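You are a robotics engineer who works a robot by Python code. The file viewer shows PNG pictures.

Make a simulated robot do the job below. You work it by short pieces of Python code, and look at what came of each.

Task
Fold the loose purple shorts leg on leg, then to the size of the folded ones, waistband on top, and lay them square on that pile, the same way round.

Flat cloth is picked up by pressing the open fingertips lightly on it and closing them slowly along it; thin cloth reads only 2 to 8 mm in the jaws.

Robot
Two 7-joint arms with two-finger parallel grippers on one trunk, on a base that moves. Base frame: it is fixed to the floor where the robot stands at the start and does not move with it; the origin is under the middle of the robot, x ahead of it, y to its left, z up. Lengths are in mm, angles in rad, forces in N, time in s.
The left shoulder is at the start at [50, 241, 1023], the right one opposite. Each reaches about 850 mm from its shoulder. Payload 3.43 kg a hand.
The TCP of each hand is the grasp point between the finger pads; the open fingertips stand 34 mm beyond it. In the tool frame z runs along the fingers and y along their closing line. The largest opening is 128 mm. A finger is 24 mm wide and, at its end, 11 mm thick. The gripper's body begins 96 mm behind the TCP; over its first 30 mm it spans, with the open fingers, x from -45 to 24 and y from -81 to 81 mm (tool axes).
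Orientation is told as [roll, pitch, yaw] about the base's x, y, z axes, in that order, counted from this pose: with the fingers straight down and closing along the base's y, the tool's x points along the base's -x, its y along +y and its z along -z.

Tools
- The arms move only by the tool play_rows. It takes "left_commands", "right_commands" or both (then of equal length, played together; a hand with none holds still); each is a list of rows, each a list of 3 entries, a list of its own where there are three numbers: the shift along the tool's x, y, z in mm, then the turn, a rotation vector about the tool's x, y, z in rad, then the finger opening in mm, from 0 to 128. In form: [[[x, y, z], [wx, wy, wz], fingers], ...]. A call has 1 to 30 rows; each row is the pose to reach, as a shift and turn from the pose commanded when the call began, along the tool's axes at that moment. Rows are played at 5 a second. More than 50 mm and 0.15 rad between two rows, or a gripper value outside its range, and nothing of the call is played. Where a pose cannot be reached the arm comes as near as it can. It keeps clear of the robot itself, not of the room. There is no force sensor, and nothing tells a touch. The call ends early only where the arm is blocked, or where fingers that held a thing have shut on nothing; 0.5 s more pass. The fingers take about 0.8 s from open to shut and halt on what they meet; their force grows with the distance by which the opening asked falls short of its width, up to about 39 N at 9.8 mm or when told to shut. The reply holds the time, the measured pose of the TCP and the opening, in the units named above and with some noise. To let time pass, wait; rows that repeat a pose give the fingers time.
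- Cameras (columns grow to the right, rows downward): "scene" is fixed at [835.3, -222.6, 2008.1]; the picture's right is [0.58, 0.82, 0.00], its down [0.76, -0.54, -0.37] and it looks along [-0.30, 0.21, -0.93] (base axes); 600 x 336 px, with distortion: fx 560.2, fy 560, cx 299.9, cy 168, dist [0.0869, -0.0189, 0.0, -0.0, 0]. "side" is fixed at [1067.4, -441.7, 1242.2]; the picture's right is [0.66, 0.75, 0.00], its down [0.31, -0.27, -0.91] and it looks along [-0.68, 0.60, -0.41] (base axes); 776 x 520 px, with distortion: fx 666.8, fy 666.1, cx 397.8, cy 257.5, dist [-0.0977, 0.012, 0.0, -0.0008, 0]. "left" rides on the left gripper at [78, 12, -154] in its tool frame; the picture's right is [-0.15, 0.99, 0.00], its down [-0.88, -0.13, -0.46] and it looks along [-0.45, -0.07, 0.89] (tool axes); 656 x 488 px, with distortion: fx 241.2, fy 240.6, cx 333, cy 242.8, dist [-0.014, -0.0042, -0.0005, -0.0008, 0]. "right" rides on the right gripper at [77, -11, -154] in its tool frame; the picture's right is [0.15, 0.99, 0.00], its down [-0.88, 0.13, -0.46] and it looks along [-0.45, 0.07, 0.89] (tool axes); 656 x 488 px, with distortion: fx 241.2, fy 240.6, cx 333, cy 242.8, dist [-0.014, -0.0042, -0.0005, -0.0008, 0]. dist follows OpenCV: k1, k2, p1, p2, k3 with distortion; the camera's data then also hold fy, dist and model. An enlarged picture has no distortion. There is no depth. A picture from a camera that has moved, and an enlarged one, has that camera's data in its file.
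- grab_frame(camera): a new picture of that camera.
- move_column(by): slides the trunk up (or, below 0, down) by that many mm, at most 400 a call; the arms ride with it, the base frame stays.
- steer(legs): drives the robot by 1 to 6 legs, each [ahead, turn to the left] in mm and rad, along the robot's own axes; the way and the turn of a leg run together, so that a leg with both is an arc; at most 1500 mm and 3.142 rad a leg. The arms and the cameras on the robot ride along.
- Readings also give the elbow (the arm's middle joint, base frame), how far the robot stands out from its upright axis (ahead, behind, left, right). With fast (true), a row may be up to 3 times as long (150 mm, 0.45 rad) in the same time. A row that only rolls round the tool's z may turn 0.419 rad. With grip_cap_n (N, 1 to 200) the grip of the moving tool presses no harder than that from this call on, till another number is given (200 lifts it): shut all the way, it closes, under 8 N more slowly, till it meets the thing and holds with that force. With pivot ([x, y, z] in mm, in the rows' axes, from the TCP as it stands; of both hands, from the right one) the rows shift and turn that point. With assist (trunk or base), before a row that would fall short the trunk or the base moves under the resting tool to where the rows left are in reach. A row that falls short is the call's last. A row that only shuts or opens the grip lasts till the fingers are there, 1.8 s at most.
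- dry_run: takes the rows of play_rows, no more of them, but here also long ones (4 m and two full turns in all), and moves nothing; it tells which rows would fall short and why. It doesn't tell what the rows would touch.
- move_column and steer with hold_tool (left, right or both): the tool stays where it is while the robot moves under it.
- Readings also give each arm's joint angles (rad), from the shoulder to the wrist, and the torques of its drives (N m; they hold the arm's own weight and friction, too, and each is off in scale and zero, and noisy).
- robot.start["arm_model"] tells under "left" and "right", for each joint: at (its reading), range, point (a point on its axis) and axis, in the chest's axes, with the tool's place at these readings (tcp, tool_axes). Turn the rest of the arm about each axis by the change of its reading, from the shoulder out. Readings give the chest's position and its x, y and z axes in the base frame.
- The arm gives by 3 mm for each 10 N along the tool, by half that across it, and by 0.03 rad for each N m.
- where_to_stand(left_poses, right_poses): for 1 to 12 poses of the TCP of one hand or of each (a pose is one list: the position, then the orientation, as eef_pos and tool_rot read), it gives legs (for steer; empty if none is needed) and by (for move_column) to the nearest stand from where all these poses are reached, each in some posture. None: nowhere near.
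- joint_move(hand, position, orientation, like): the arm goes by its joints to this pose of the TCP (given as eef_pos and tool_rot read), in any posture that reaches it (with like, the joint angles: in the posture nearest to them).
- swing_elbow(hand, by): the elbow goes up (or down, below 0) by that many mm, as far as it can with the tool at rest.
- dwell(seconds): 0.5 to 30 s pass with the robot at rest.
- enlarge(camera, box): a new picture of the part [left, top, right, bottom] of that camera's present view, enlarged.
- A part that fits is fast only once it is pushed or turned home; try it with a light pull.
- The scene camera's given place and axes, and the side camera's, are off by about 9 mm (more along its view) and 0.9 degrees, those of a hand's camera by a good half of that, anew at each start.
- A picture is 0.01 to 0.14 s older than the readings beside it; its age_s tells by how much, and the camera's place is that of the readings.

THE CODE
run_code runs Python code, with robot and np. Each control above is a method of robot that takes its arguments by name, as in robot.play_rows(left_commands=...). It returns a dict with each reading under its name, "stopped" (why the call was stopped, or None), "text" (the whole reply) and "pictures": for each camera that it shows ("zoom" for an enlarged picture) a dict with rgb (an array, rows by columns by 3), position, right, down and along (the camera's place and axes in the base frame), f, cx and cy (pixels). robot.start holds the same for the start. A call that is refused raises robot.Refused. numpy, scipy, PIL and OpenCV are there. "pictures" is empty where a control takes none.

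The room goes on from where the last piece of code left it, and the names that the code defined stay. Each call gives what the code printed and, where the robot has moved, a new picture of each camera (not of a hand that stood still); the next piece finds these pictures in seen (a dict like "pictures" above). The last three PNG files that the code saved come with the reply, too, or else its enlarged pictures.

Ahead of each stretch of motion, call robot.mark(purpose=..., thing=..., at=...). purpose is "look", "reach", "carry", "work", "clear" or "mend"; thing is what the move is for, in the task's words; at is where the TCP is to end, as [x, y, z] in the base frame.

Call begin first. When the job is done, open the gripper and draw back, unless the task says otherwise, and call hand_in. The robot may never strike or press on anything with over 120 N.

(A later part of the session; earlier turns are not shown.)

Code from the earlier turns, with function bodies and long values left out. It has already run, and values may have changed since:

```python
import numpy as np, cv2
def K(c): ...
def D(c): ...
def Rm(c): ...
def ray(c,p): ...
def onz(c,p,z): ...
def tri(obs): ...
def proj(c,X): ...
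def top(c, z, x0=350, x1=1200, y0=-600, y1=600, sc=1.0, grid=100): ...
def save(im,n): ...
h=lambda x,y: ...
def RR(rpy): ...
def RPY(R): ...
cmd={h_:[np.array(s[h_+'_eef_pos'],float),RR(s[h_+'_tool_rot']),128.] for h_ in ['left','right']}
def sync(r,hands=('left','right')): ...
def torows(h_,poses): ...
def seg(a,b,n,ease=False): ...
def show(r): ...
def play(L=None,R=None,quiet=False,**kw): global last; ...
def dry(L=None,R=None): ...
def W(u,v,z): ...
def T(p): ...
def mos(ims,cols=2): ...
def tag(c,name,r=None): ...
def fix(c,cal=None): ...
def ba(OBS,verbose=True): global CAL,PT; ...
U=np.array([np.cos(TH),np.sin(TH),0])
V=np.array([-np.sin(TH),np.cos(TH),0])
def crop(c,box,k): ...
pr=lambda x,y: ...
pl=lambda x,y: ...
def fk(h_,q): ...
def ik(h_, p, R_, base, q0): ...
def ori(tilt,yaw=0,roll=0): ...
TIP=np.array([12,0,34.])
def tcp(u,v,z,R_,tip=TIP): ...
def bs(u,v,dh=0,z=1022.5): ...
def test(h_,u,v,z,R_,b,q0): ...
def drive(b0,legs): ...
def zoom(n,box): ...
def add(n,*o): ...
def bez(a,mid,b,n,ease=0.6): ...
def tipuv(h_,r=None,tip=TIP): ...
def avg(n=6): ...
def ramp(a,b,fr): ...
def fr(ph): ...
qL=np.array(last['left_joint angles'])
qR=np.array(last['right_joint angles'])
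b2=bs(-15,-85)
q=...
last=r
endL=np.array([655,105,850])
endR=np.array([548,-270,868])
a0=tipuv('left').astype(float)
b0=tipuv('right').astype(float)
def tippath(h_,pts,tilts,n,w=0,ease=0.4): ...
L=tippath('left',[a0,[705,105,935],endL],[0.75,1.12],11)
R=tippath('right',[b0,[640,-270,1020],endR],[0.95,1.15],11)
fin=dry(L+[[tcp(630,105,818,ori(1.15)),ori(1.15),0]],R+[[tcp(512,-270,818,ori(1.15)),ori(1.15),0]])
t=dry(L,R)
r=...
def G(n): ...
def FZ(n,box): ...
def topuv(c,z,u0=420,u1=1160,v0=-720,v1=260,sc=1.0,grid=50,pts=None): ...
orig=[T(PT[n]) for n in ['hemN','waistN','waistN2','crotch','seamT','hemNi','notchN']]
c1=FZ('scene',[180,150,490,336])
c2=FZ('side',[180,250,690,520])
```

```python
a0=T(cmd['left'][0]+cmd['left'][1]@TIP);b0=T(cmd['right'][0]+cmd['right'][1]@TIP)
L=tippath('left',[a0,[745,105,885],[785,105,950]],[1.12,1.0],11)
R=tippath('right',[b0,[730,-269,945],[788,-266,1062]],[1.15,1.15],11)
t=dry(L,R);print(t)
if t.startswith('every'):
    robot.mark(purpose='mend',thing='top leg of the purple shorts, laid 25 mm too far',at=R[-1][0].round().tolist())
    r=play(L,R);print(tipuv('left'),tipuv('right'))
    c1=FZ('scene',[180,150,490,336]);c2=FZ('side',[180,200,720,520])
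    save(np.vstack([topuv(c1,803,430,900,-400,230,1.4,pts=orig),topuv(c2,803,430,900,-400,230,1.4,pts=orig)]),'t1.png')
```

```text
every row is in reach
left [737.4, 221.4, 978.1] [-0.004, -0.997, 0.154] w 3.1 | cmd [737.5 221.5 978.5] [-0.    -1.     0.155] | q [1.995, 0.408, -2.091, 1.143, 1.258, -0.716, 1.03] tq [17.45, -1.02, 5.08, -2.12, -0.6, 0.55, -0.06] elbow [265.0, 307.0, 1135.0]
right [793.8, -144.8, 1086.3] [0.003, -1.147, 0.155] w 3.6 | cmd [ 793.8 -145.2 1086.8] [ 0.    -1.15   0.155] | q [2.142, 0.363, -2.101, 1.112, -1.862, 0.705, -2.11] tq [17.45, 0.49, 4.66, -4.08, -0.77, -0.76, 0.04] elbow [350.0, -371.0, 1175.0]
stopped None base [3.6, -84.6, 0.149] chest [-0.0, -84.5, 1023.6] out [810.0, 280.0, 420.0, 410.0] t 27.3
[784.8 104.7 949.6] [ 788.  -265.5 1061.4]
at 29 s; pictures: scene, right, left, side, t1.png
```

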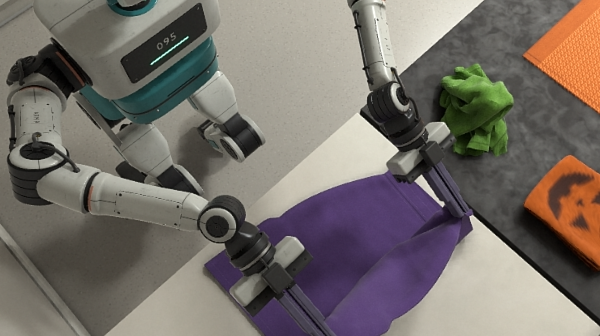

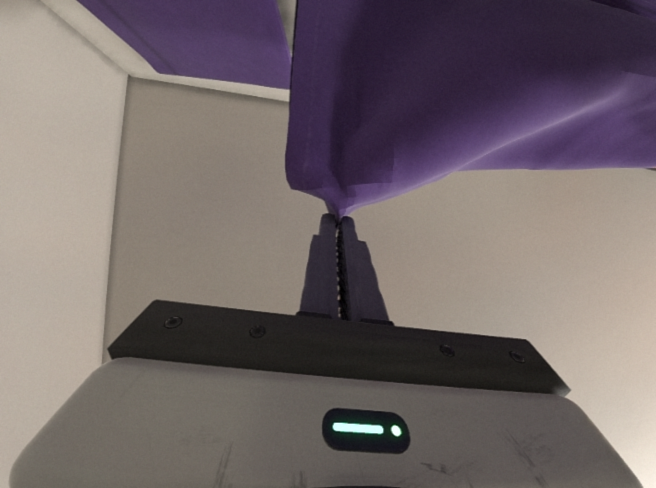

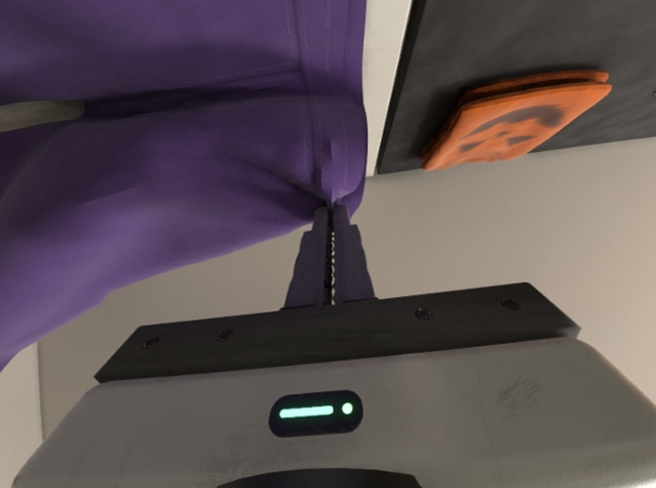

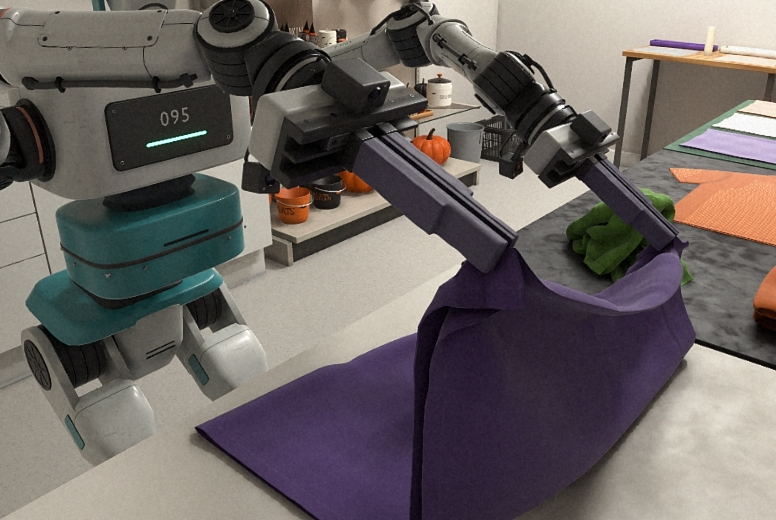

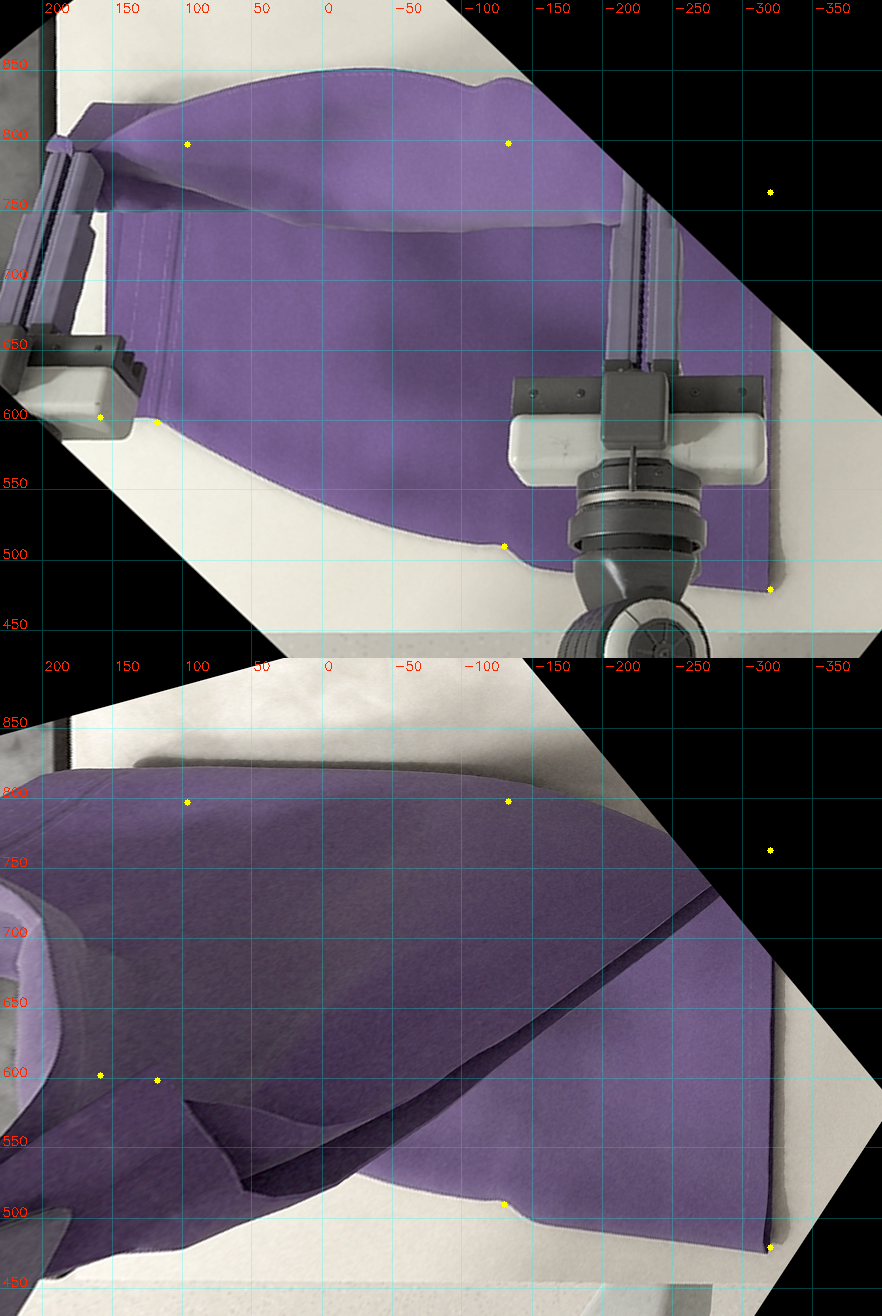

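```python
c3=FZ('right',[220,0,656,230]);c4=FZ('left',[0,40,400,340])
br=lambda im,g=0.6:(255*(im/255.)**g).astype(np.uint8)
save(mos([br(c3['rgb']),br(c4['rgb'])]),'m1.png')
print(proj(c3,[W(762,-321,803),W(800,-321,803),W(830,-321,803)]),proj(c4,[W(797,-134,803),W(775,-200,803),W(800,-200,803)]))
```

```text
[[ 120.47911506 -201.45253028]
 [ 123.26539229  -92.16459445]
 [ 124.81131615  -31.52783304]] [[163.33250045 121.69220251]
 [ 25.22155016 116.22213399]
 [ 80.10442562 140.86277409]]
at 30 s; pictures: m1.png
```

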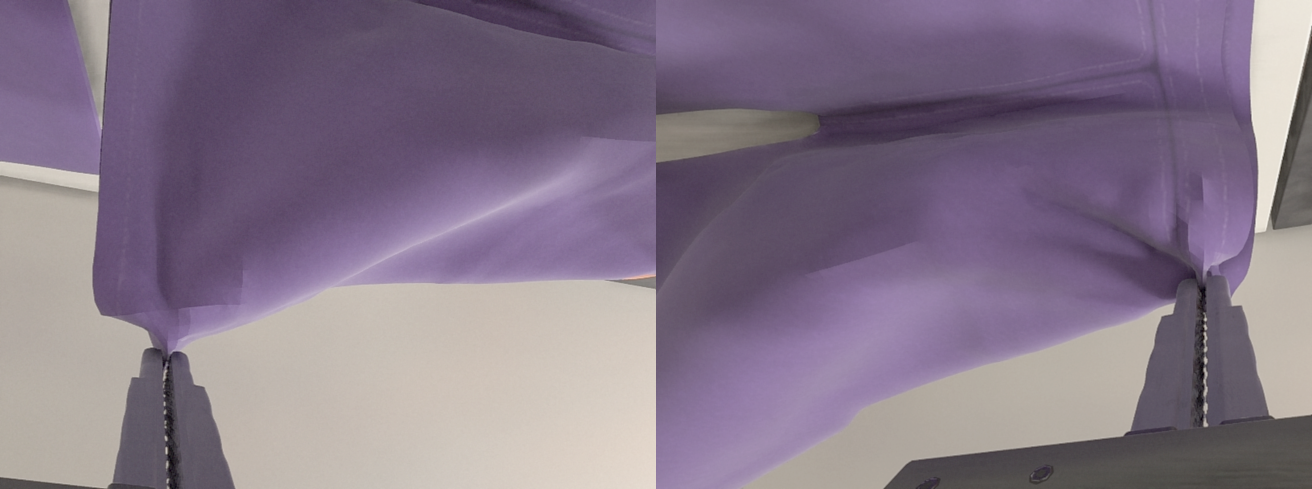

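```python
o,d=ray(G('side'),(411,515))
for vv in(-320,-300,-280): print(T(o+d*(vv-o@V)/(d@V)).round(0))
a0=T(cmd['left'][0]+cmd['left'][1]@TIP);b0=T(cmd['right'][0]+cmd['right'][1]@TIP)
L=tippath('left',[a0,[745,106,905],[690,107,858]],[1.0,1.15],9)
R=tippath('right',[b0,[725,-272,975],[610,-275,880]],[1.15,1.2],9)
t=dry(L,R);print(t)
if t.startswith('every'):
    robot.mark(purpose='work',thing='fold the purple shorts leg on leg',at=tcp(520,-275,818,ori(1.1)).round().tolist())
    r=play(L,R);print(tipuv('left'),tipuv('right'))
    c1=FZ('scene',[180,150,490,336]);c2=FZ('side',[180,250,690,520])
    save(np.vstack([topuv(c1,808,430,870,-400,230,1.5,pts=orig),topuv(c2,808,430,870,-400,230,1.5,pts=orig)]),'t1.png')
```

```text
[ 763. -320.  875.]
[ 747. -300.  848.]
[ 731. -280.  822.]
every row is in reach
left [639.2, 208.2, 882.5] [-0.009, -1.147, 0.166] w 3.1 | cmd [639.4 208.2 882.8] [ 0.    -1.15   0.155] | q [1.897, 0.656, -2.149, 1.778, 0.429, -0.922, 1.782] tq [14.95, -1.02, 6.05, -0.92, -0.66, -0.23, -0.16] elbow [231.0, 371.0, 1096.0]
right [617.9, -181.9, 904.1] [-0.009, -1.201, 0.168] w 3.6 | cmd [ 618.1 -181.8  903.5] [ 0.    -1.2    0.155] | q [1.991, 0.763, -2.185, 2.121, -2.805, 1.126, -1.271] tq [12.08, -1.03, 5.54, -1.5, -0.81, 0.28, -0.06] elbow [332.0, -484.0, 1110.0]
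stopped None base [3.6, -84.6, 0.149] chest [-0.2, -84.5, 1023.8] out [710.0, 280.0, 490.0, 510.0] t 32.1
[689.7 107.  857.6] [ 609.8 -275.1  880.6]
at 32 s; pictures: scene, right, left, side, t1.png
```

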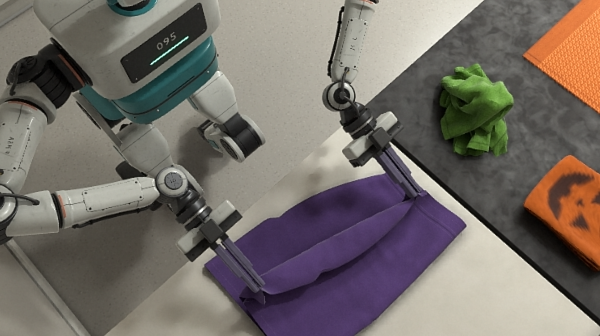

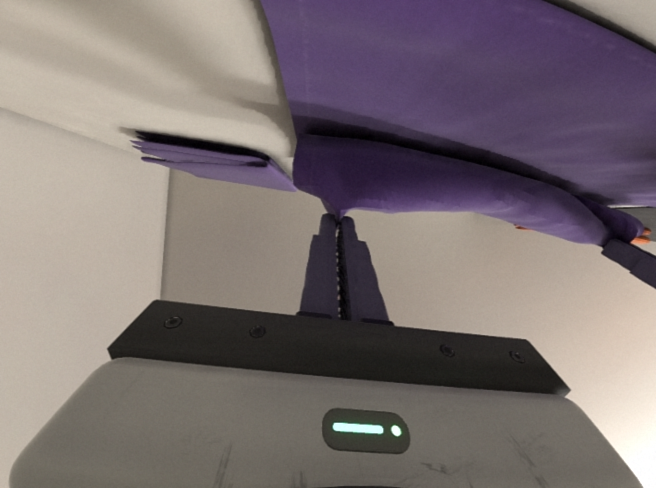

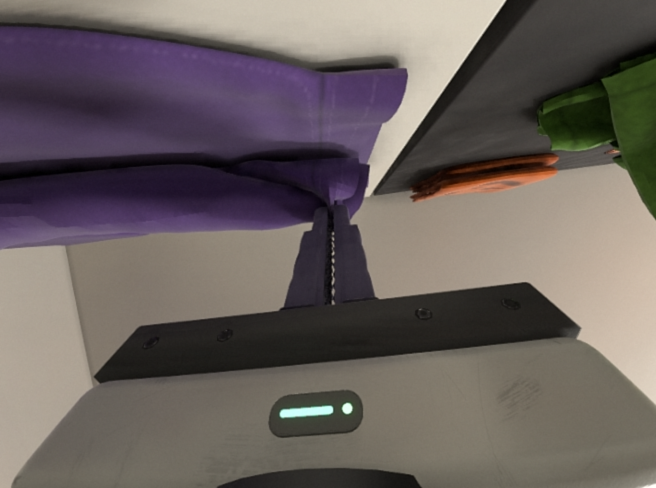

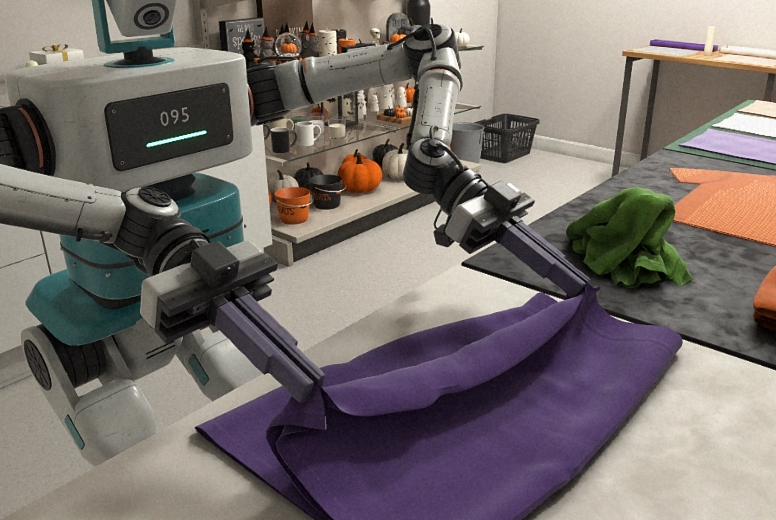

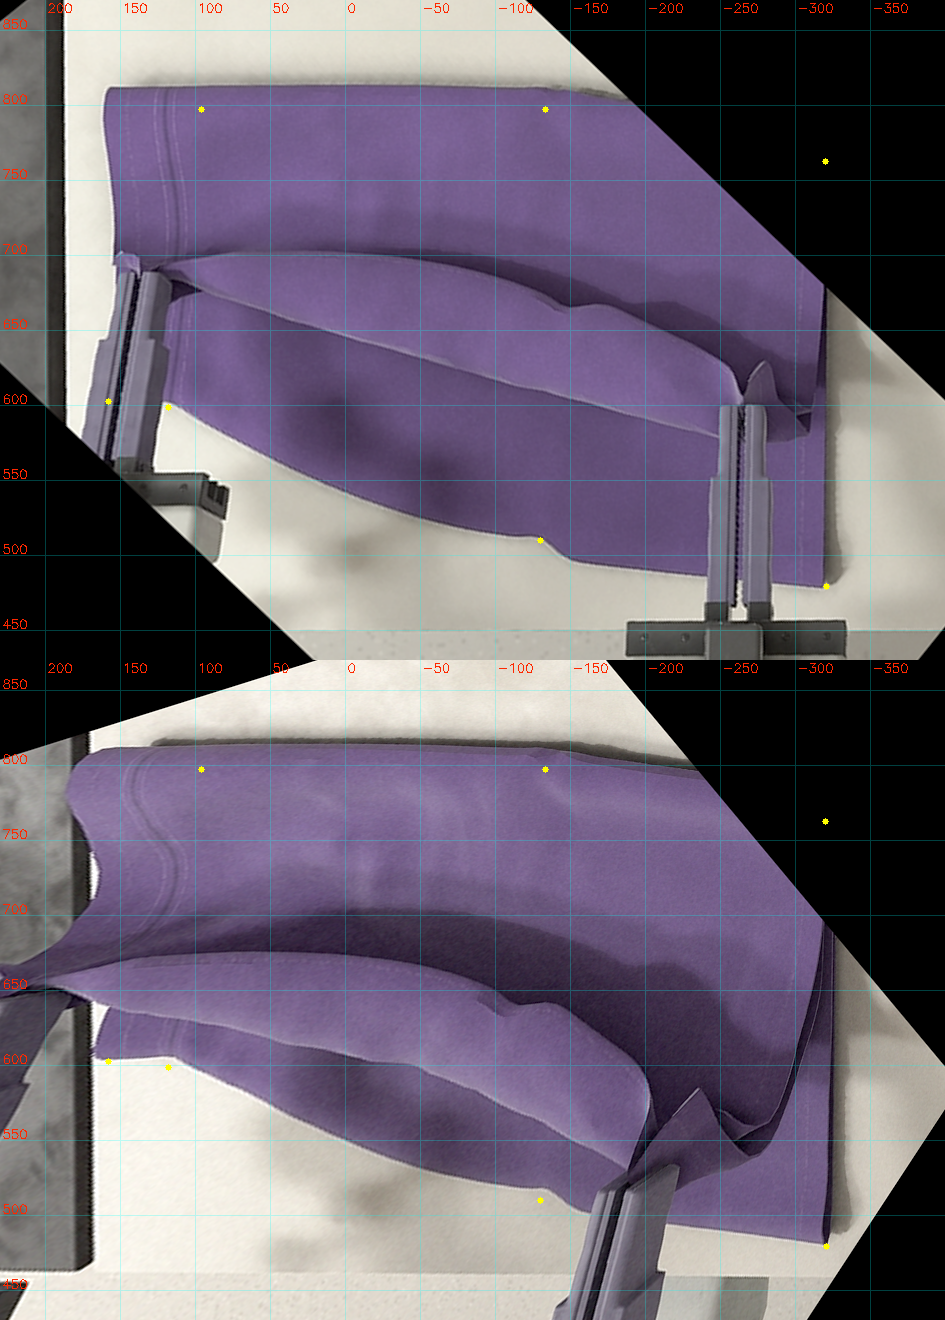

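```python
a0=T(cmd['left'][0]+cmd['left'][1]@TIP);b0=T(cmd['right'][0]+cmd['right'][1]@TIP)
L=tippath('left',[a0,[668,107,832],[636,107,822]],[1.15,1.15],7)
R=tippath('right',[b0,[578,-274,838],[535,-273,824]],[1.2,1.15],7)
t=dry(L,R);print(t)
if t.startswith('every'):
    r=play(L,R);print(tipuv('left'),tipuv('right'))
    c1=FZ('scene',[180,150,490,336]);c2=FZ('side',[180,250,690,520])
    save(np.vstack([topuv(c1,808,430,870,-400,230,1.5,pts=orig),topuv(c2,808,430,870,-400,230,1.5,pts=orig)]),'t1.png')
    save(cv2.resize(c2['rgb'],None,fx=1.8,fy=1.8,interpolation=cv2.INTER_CUBIC),'z1.png')
```

```text
right hand would fall short: row 7 (row 7: joint 3, 5 at its end (1 is at the shoulder); short by 11.0 mm and 0.017 rad; another posture of the arm reaches the last pose; with assist the robot looks for a place from which the rows are in reach)
at 32 s; pictures: scene, side
```

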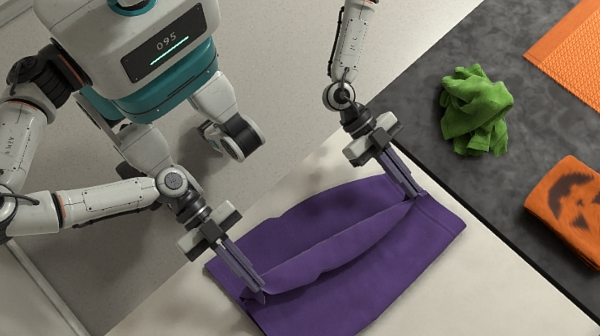

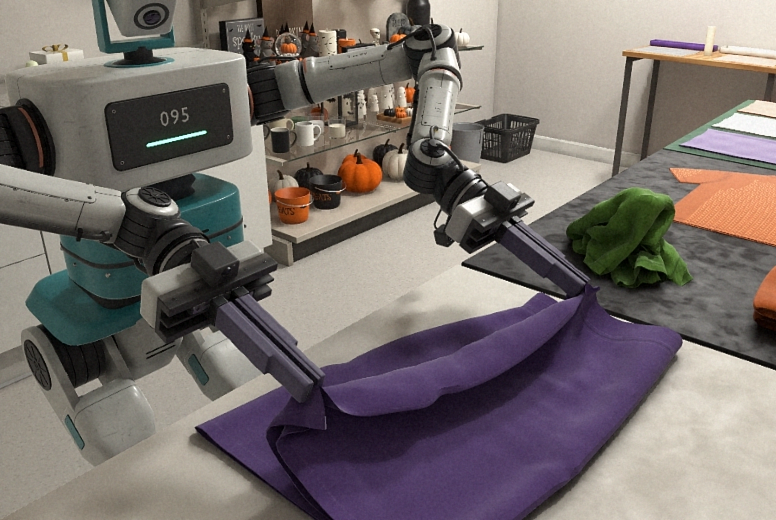

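```python
qR=np.array(last['right_joint angles']);b2=bs(-13.4,-83.5,-0.006,1023.5)
for tl,yw in [(1.15,0),(1.05,0),(1.15,0.15),(1.15,-0.15),(1.1,0.15),(1.1,0.25)]:
    print(tl,yw,end=' ');q=test('right',515,-273,818,ori(tl,yw),b2,qR)
```

```text
1.15 0 right 515 -273 818 err 9.4 [ 2.16  0.54 -2.54  2.39 -2.83  1.32 -0.83] elbow [ 269. -476. 1161.]
1.05 0 right 515 -273 818 err 0.0 [ 1.95  0.81 -2.24  2.38 -2.79  1.29 -1.2 ] elbow [ 248. -540. 1095.]
1.15 0.15 right 515 -273 818 err 17.2 [ 0.48  0.92 -0.63  2.4  -2.83  1.21 -2.24] elbow [ 139. -565.  856.]
1.15 -0.15 right 515 -273 818 err 0.0 [ 1.85  0.65 -2.22  2.36 -2.83  1.58 -1.02] elbow [ 284. -501. 1083.]
1.1 0.15 right 515 -273 818 err 8.9 [ 1.05  1.08 -1.26  2.39 -2.83  1.2  -1.87] elbow [ 178. -590.  947.]
1.1 0.25 right 515 -273 818 err 1.3 [ 0.77  1.11 -0.99  2.38 -2.83  1.05 -2.05] elbow [ 148. -596.  921.]
at 32 s; pictures: none, as the robot has not moved
```

```python
L=tippath('left',[a0,[668,107,832],[636,107,822]],[1.15,1.15],7)
R=tippath('right',[b0,[578,-274,838],[535,-273,824]],[1.2,1.05],7)
t=dry(L,R);print(t)
def views(z=808):
    c1=FZ('scene',[180,150,490,336]);c2=FZ('side',[180,250,690,520])
    save(np.vstack([topuv(c1,z,430,870,-400,230,1.5,pts=orig),topuv(c2,z,430,870,-400,230,1.5,pts=orig)]),'t1.png')
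    save(cv2.resize(c2['rgb'],None,fx=1.8,fy=1.8,interpolation=cv2.INTER_CUBIC),'z1.png')
if t.startswith('every'):
    r=play(L,R);print(tipuv('left'),tipuv('right'));views()
```

```text
every row is in reach
left [586.4, 200.1, 847.3] [-0.007, -1.147, 0.164] w 3.1 | cmd [586.  199.9 846.8] [ 0.    -1.15   0.155] | q [1.843, 0.726, -2.171, 1.979, 0.283, -1.066, 1.887] tq [13.09, -1.17, 5.81, 0.18, -0.69, -0.24, -0.12] elbow [220.0, 388.0, 1077.0]
right [547.4, -191.2, 851.6] [-0.002, -1.049, 0.159] w 3.6 | cmd [ 547.5 -190.8  851.3] [-0.    -1.05   0.155] | q [1.957, 0.805, -2.21, 2.314, -2.745, 1.239, -1.248] tq [10.21, -0.3, 4.37, -0.08, -0.71, 0.43, 0.04] elbow [328.0, -494.0, 1097.0]
stopped None base [3.6, -84.6, 0.149] chest [-0.2, -84.6, 1023.1] out [660.0, 280.0, 500.0, 520.0] t 34.2
[636.3 107.2 822.4] [ 534.8 -273.4  824.3]
at 34 s; pictures: scene, right, left, side, t1.png, z1.png
```

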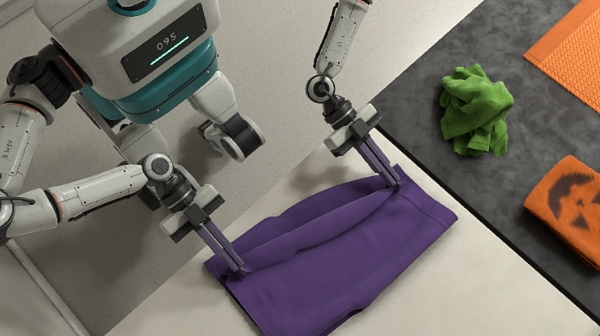

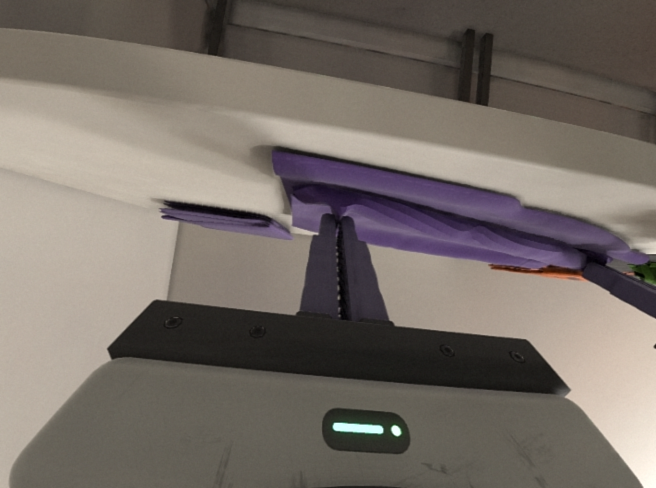

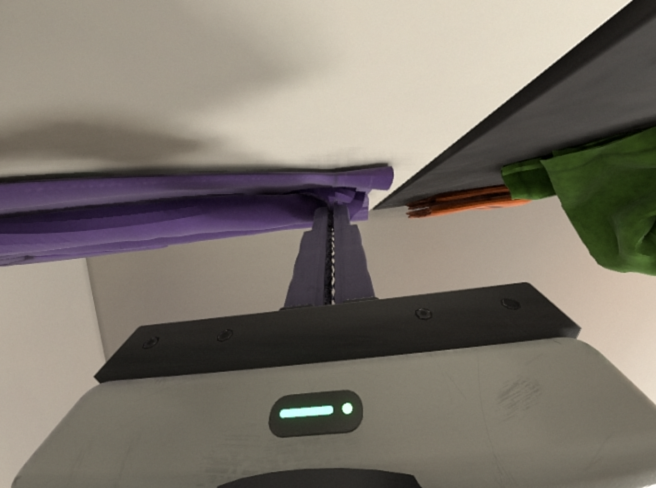

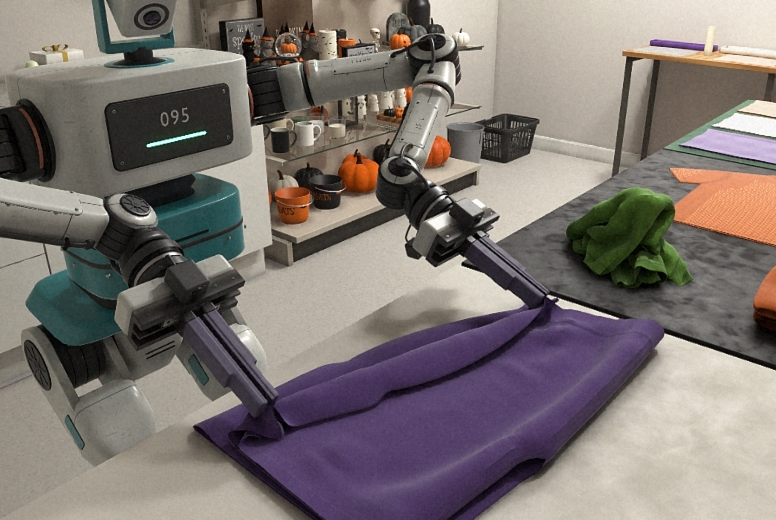

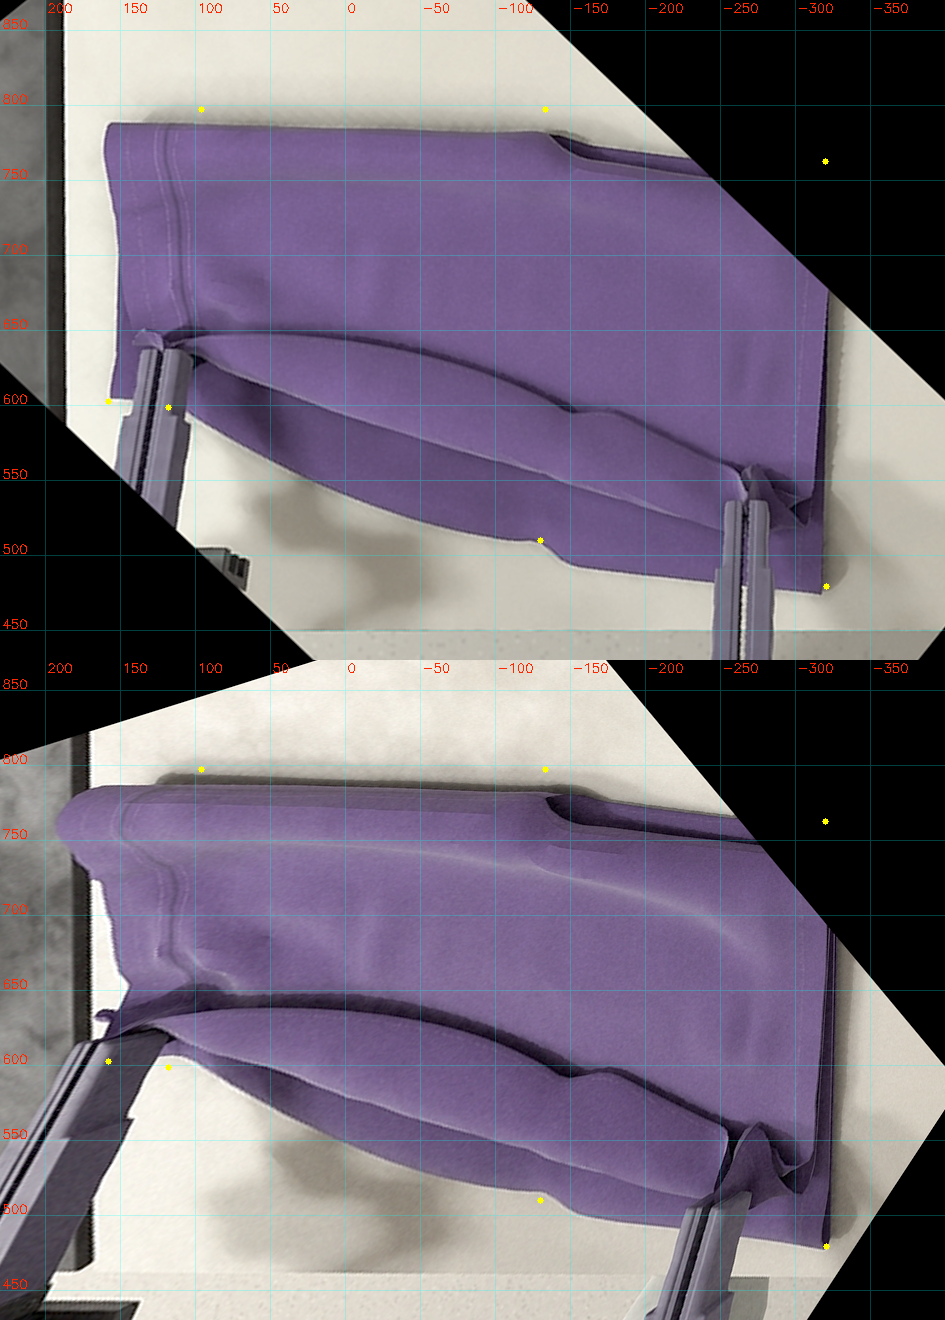

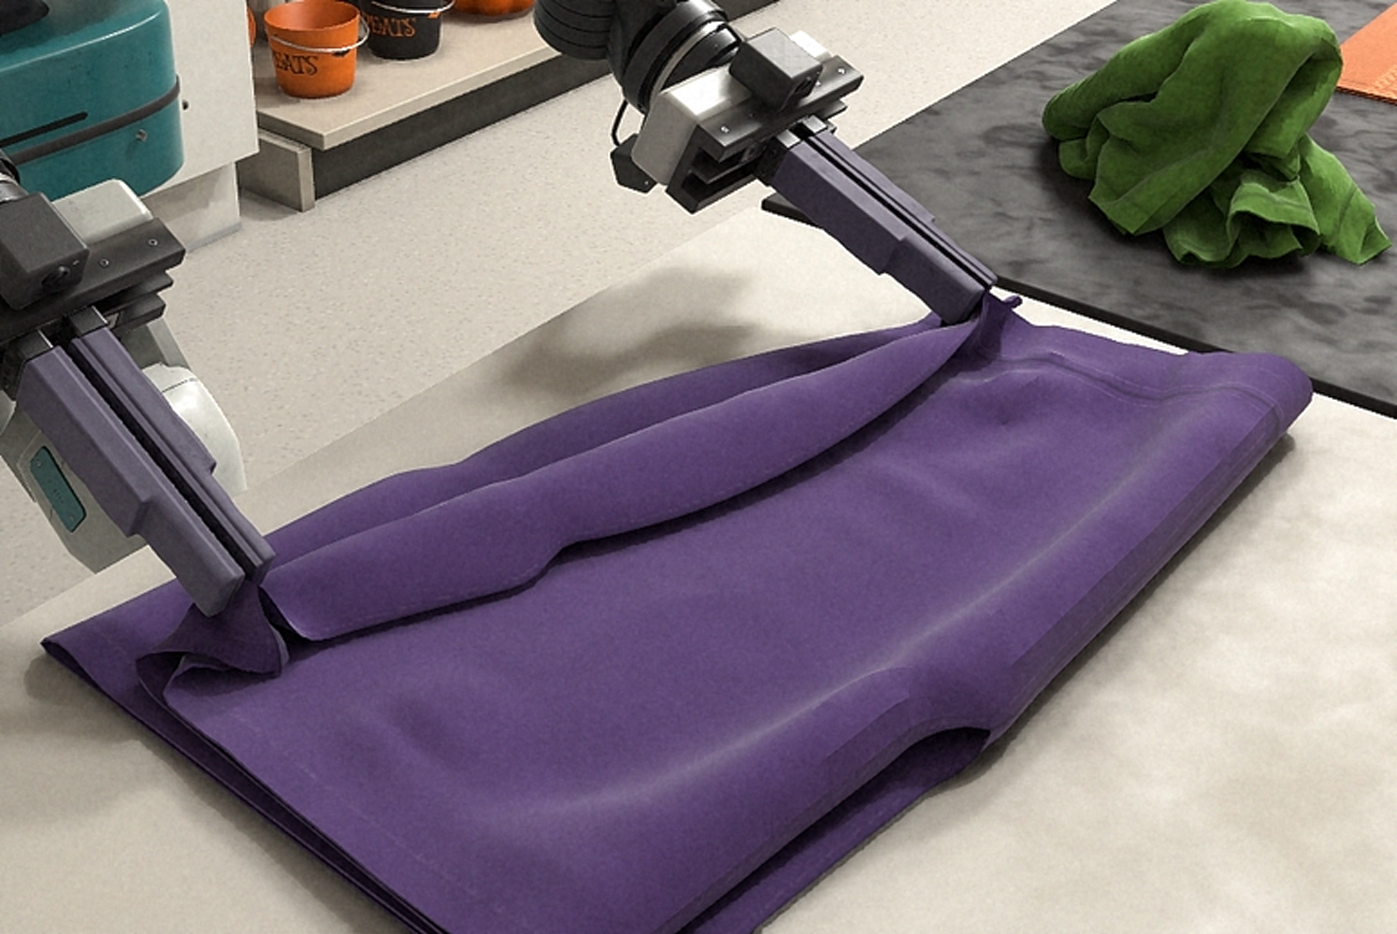

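```python
def P_(u,v,z,tilt,w,yaw=0,roll=0): R_=ori(tilt,yaw,roll); return [tcp(u,v,z,R_),R_,w]
L=[P_(634,108,821,1.15,14),P_(633,110,821,1.15,28),P_(631,112,822,1.15,36),P_(622,113,826,1.13,40),P_(606,114,838,1.05,40),P_(592,114,858,0.95,40),P_(585,114,885,0.85,40),P_(585,114,905,0.78,40)]
R=[P_(533,-274,823,1.05,14),P_(532,-276,823,1.05,28),P_(530,-278,824,1.04,36),P_(521,-279,828,1.0,40),P_(505,-280,840,0.92,40),P_(492,-280,860,0.82,40),P_(485,-280,887,0.72,40),P_(485,-280,907,0.65,40)]
t=dry(L,R);print(t)
if t.startswith('every'):
    robot.mark(purpose='clear',thing='purple shorts',at=R[-1][0].round().tolist())
    r=play(L,R);print(tipuv('left'),tipuv('right'));views()
```

```text
every row is in reach
left [545.5, 200.4, 938.0] [-0.002, -0.775, 0.154] w 40.3 | cmd [545.2 200.6 937.6] [ 0.    -0.78   0.155] | q [2.213, 0.764, -2.091, 1.941, 1.22, -1.051, 1.3] tq [12.04, -1.74, 5.63, -1.17, -0.66, 0.21, -0.06] elbow [177.0, 390.0, 1156.0]
right [511.3, -203.5, 941.7] [-0.005, -0.651, 0.157] w 39.8 | cmd [ 511.5 -203.5  941.3] [ 0.    -0.65   0.155] | q [2.335, 0.843, -2.049, 2.18, -1.74, 1.204, -1.801] tq [9.44, -2.28, 4.86, -2.75, -0.68, -0.28, 0.06] elbow [280.0, -509.0, 1168.0]
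stopped None base [3.6, -84.6, 0.149] chest [-0.2, -84.6, 1023.1] out [610.0, 280.0, 510.0, 530.0] t 36.4
[585.1 113.7 905.3] [ 484.8 -280.1  907.4]
at 36 s; pictures: scene, right, left, side, t1.png, z1.png
```

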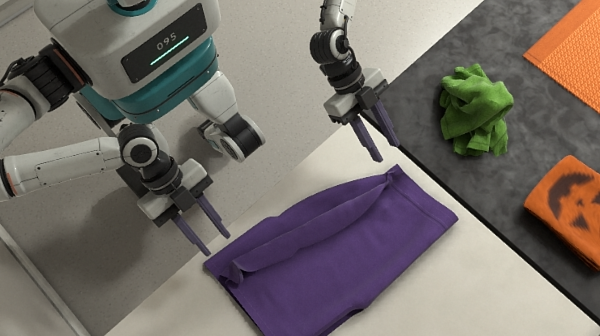

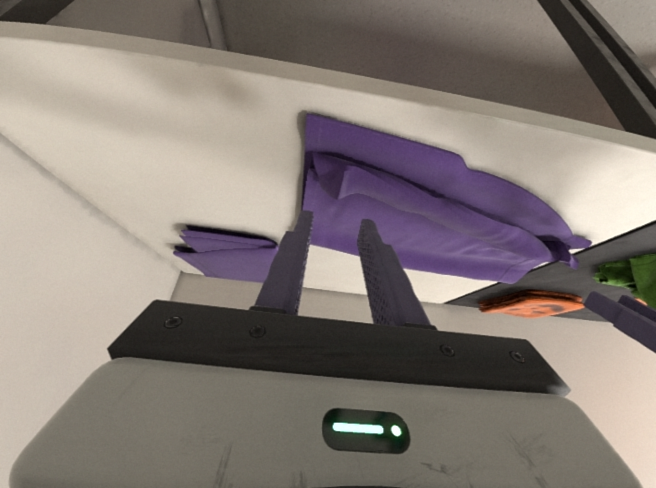

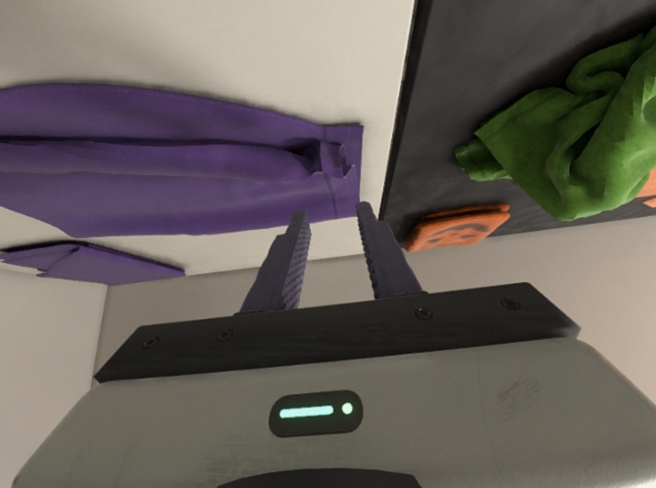

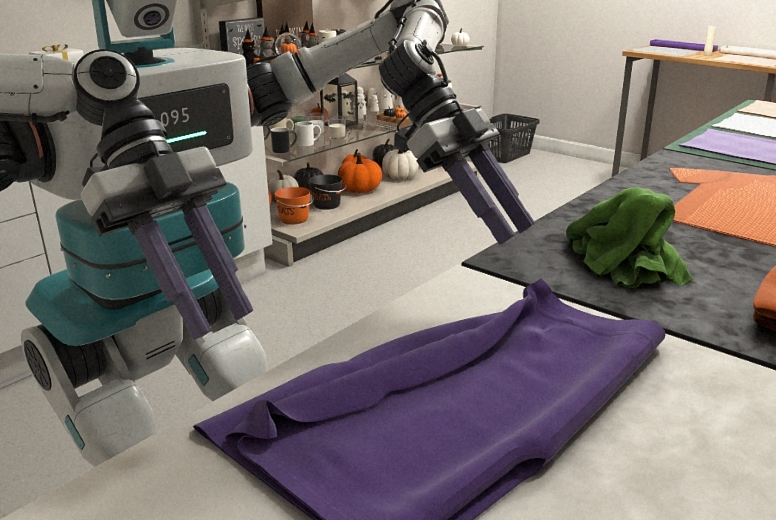

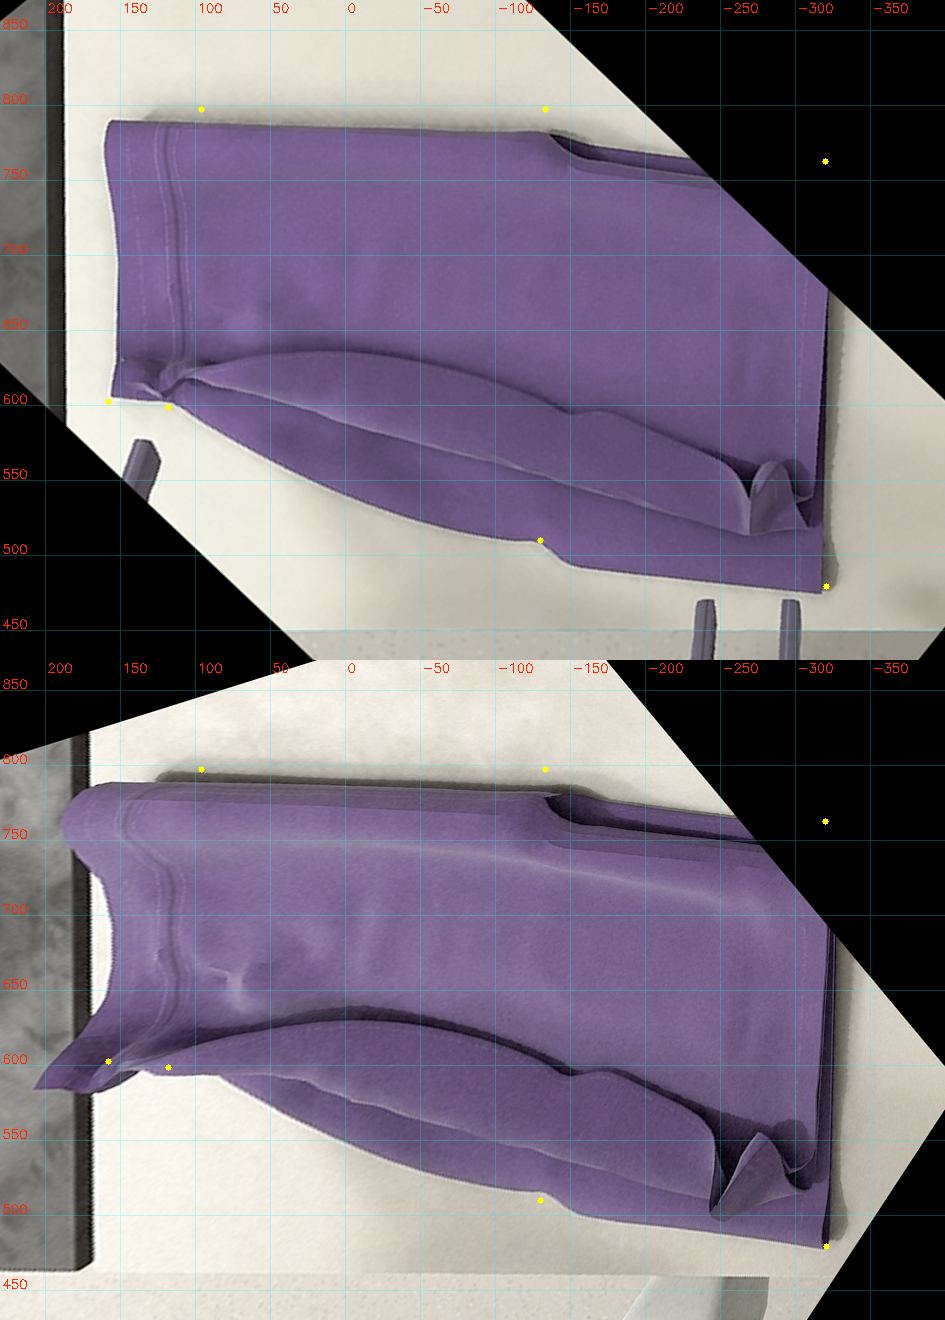

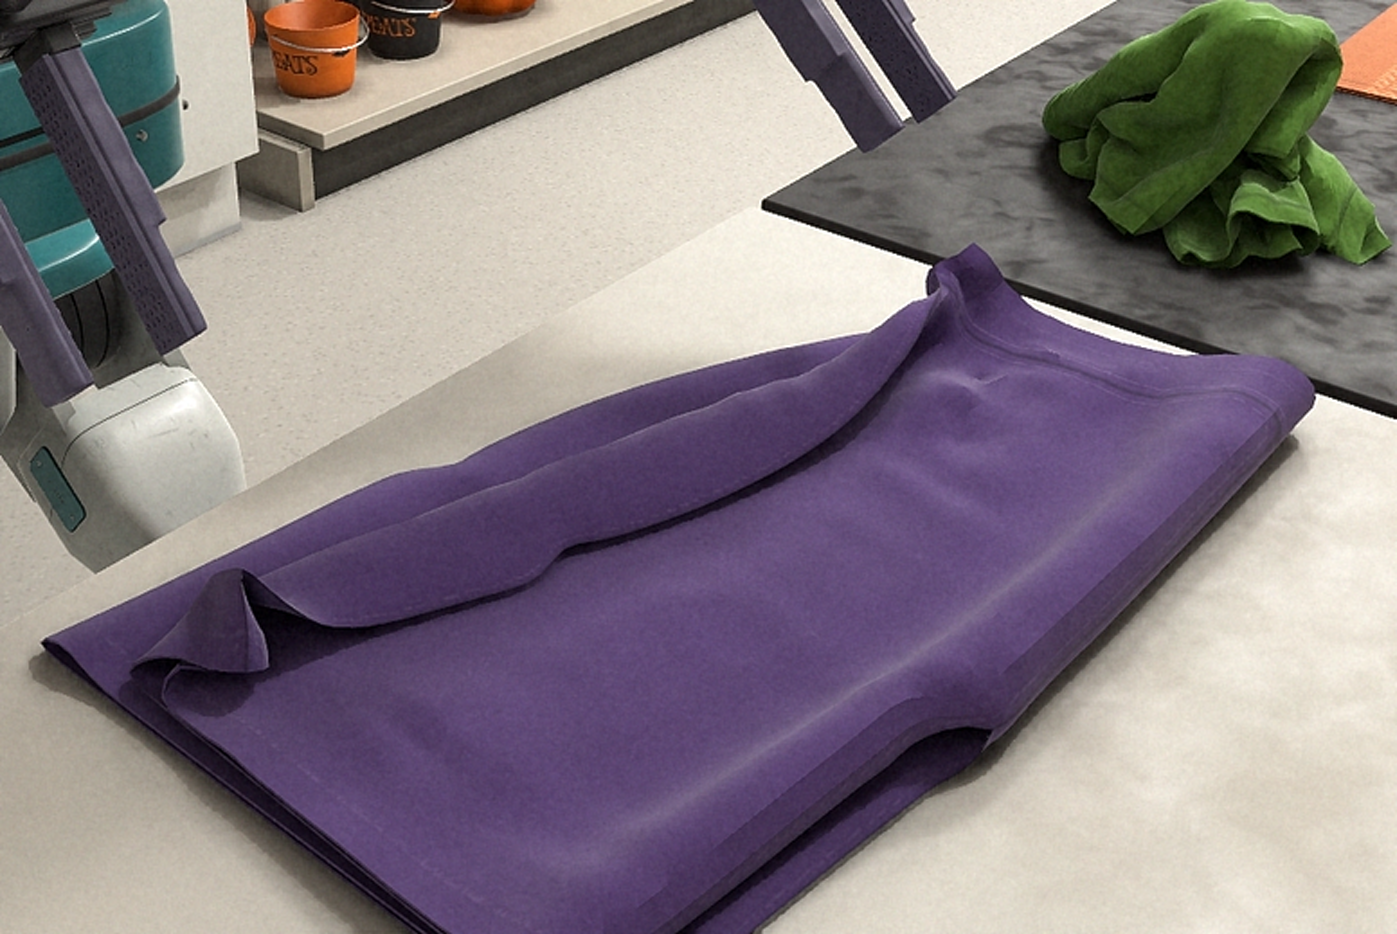

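```python
E1=FZ('scene',[215,190,365,290]);E2=FZ('side',[215,335,455,475]);E3=FZ('right',[280,100,520,280]);E4=FZ('left',[180,90,400,240])
save(mos([br(e['rgb']) for e in [E1,E2,E3,E4]]),'m1.png');print([e['rgb'].shape for e in [E1,E2,E3,E4]])
```

```text
[(332, 600, 3), (519, 776, 3), (489, 656, 3), (489, 656, 3)]
at 36 s; pictures: m1.png
```

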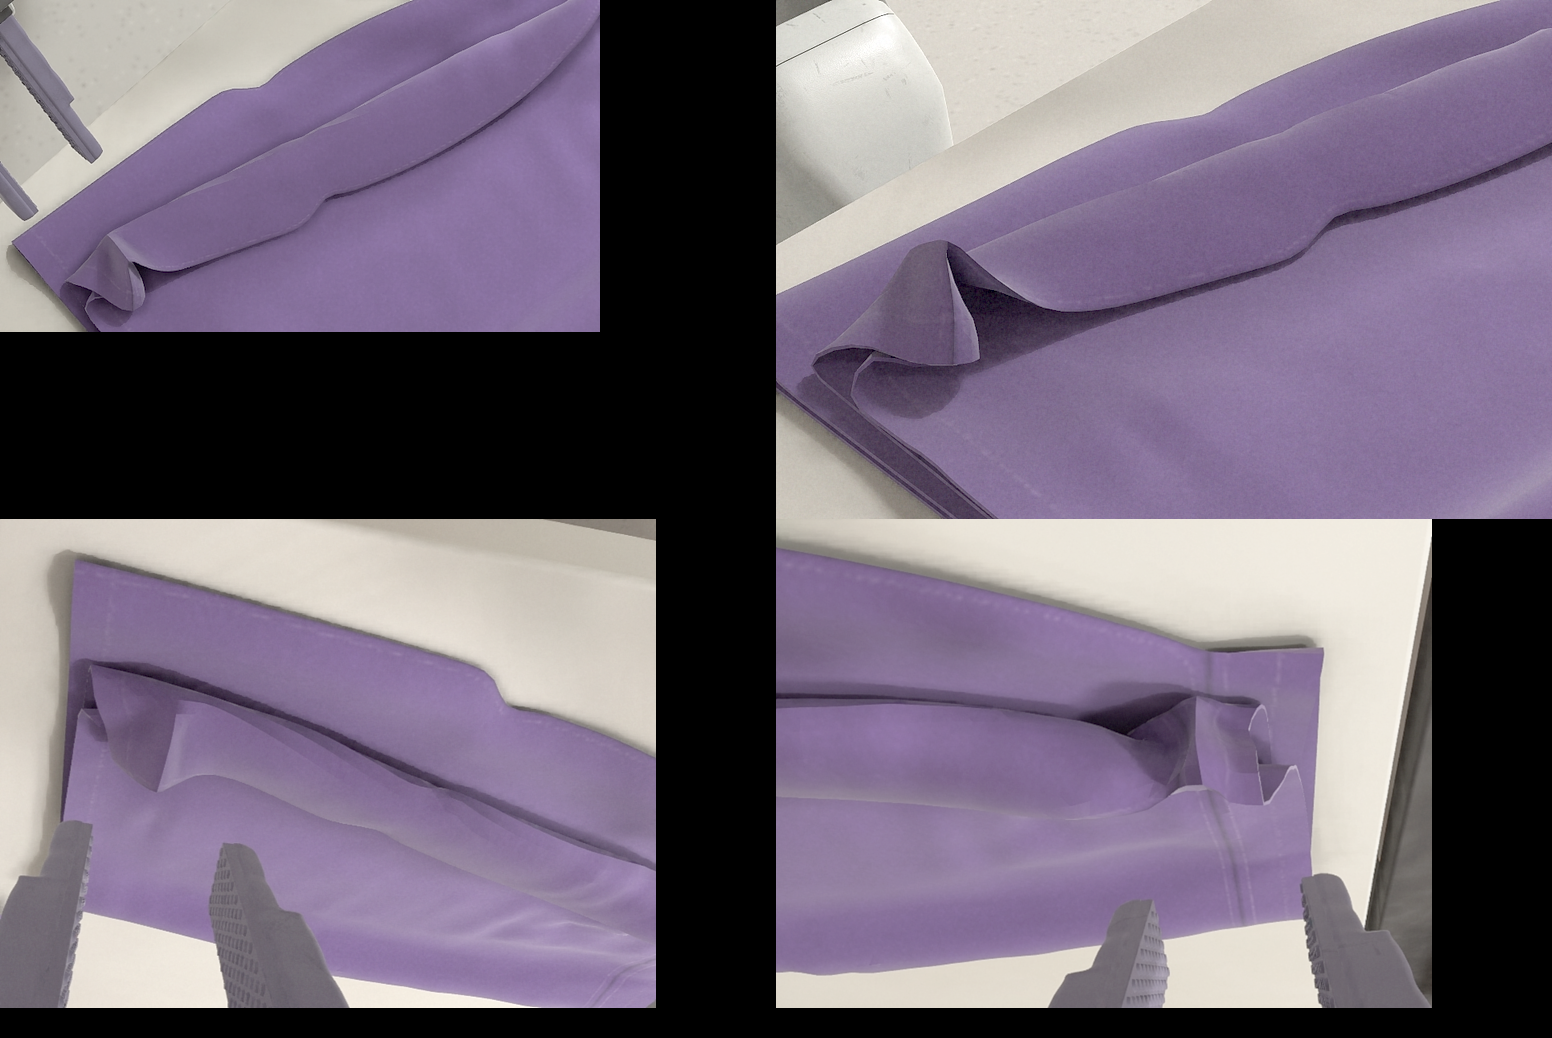

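```python
def TT(*o): X,e=tri(list(o)); return T(X).round(1),e
print('notch flap',TT((E1,(326,199)),(E2,(1335-776,215))))
print('notch bottom',TT((E1,(262,87)),(E2,(1207-776,114)),(E3,(508,707-519))))
print('hem corner bottom',TT((E1,(12,243)),(E3,(76,560-519))))
print('cone top',TT((E1,(132,262)),(E2,(947-776,247)),(E3,(160,792-519))))
print('hem corner top',TT((E1,(132,311)),(E2,(953-776,364))))
print('hem hinge',TT((E1,(61,292)),(E2,(813-776,360)),(E3,(91,667-519))))
```

```text
notch flap (array([ 595.2, -150.7,  810.3]), [0.5, 0.5])
notch bottom (array([ 509. , -126.2,  800.9]), [0.9, 1.3, 0.6])
hem corner bottom (array([ 473.9, -317. ,  800.7]), [0.3, 0.3])
cone top (array([ 545.5, -272.6,  844.8]), [1.2, 2.2, 1.2])
hem corner top (array([ 564.6, -291.2,  820.9]), [0.3, 0.3])
hem hinge (array([ 519.5, -311.1,  807.7]), [4.7, 2.5, 3.3])
at 36 s; pictures: none, as the robot has not moved
```

```python
TC=np.array([0,0,34.])
def Q_(u,v,z,tilt,w,yaw=0,roll=0): R_=ori(tilt,yaw,roll); return [tcp(u,v,z,R_,TC),R_,w]
robot.mark(purpose='mend',thing='curled-back edge of the top leg of the purple shorts',at=Q_(602,-227,808.5,0,100)[0].round().tolist())
r=robot.steer(legs=[[180,0]]);last=r;sync(r);print(T(r['chest position']),r['stopped'],tipuv('left'),tipuv('right'))
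gL=Q_(657,7,809,0,128);gR=Q_(604,-227,809,0,100,-0.28)
L=bez(cmd['left'],gL[0]+W(25,0,70),gL,8);R=bez(cmd['right'],gR[0]+W(25,0,70),gR,8)
t=dry(L,R);print(t)
if t.startswith('every'):
    r=play(L,R);print(tipuv('left',tip=TC),tipuv('right',tip=TC))
    c2=FZ('side',[180,250,690,520]);save(br(cv2.resize(c2['rgb'],None,fx=1.8,fy=1.8,interpolation=cv2.INTER_CUBIC),0.7),'z1.png')
```

```text
[ 166.8811307   -84.98192876 1023.1       ] None [765.4 112.5 904.7] [ 664.9 -281.5  906.7]
every row is in reach
left [648.2, 108.3, 843.3] [0.002, 0.002, 0.157] w 127.7 | cmd [648.  108.3 843. ] [0.    0.    0.155] | q [1.97, 0.387, -1.953, 1.538, 1.955, -1.377, 1.051] tq [14.98, 0.0, 5.42, -0.68, 0.03, 0.11, -0.07] elbow [449.0, 327.0, 1130.0]
right [632.1, -130.7, 843.4] [0.0, 0.002, -0.126] w 99.7 | cmd [ 631.8 -131.   843. ] [-0.     0.    -0.125] | q [2.07, 0.567, -2.016, 1.82, -1.196, 1.328, -1.756] tq [12.64, 0.07, 5.37, -2.15, 0.1, -0.07, -0.03] elbow [525.0, -404.0, 1145.0]
stopped None base [179.2, -59.4, 0.145] chest [178.5, -58.2, 1022.9] out [540.0, 280.0, 410.0, 460.0] t 40.2
[657.1   7.  809.3] [ 604.3 -226.7  809.4]
at 40 s; pictures: scene, right, left, side, z1.png
```

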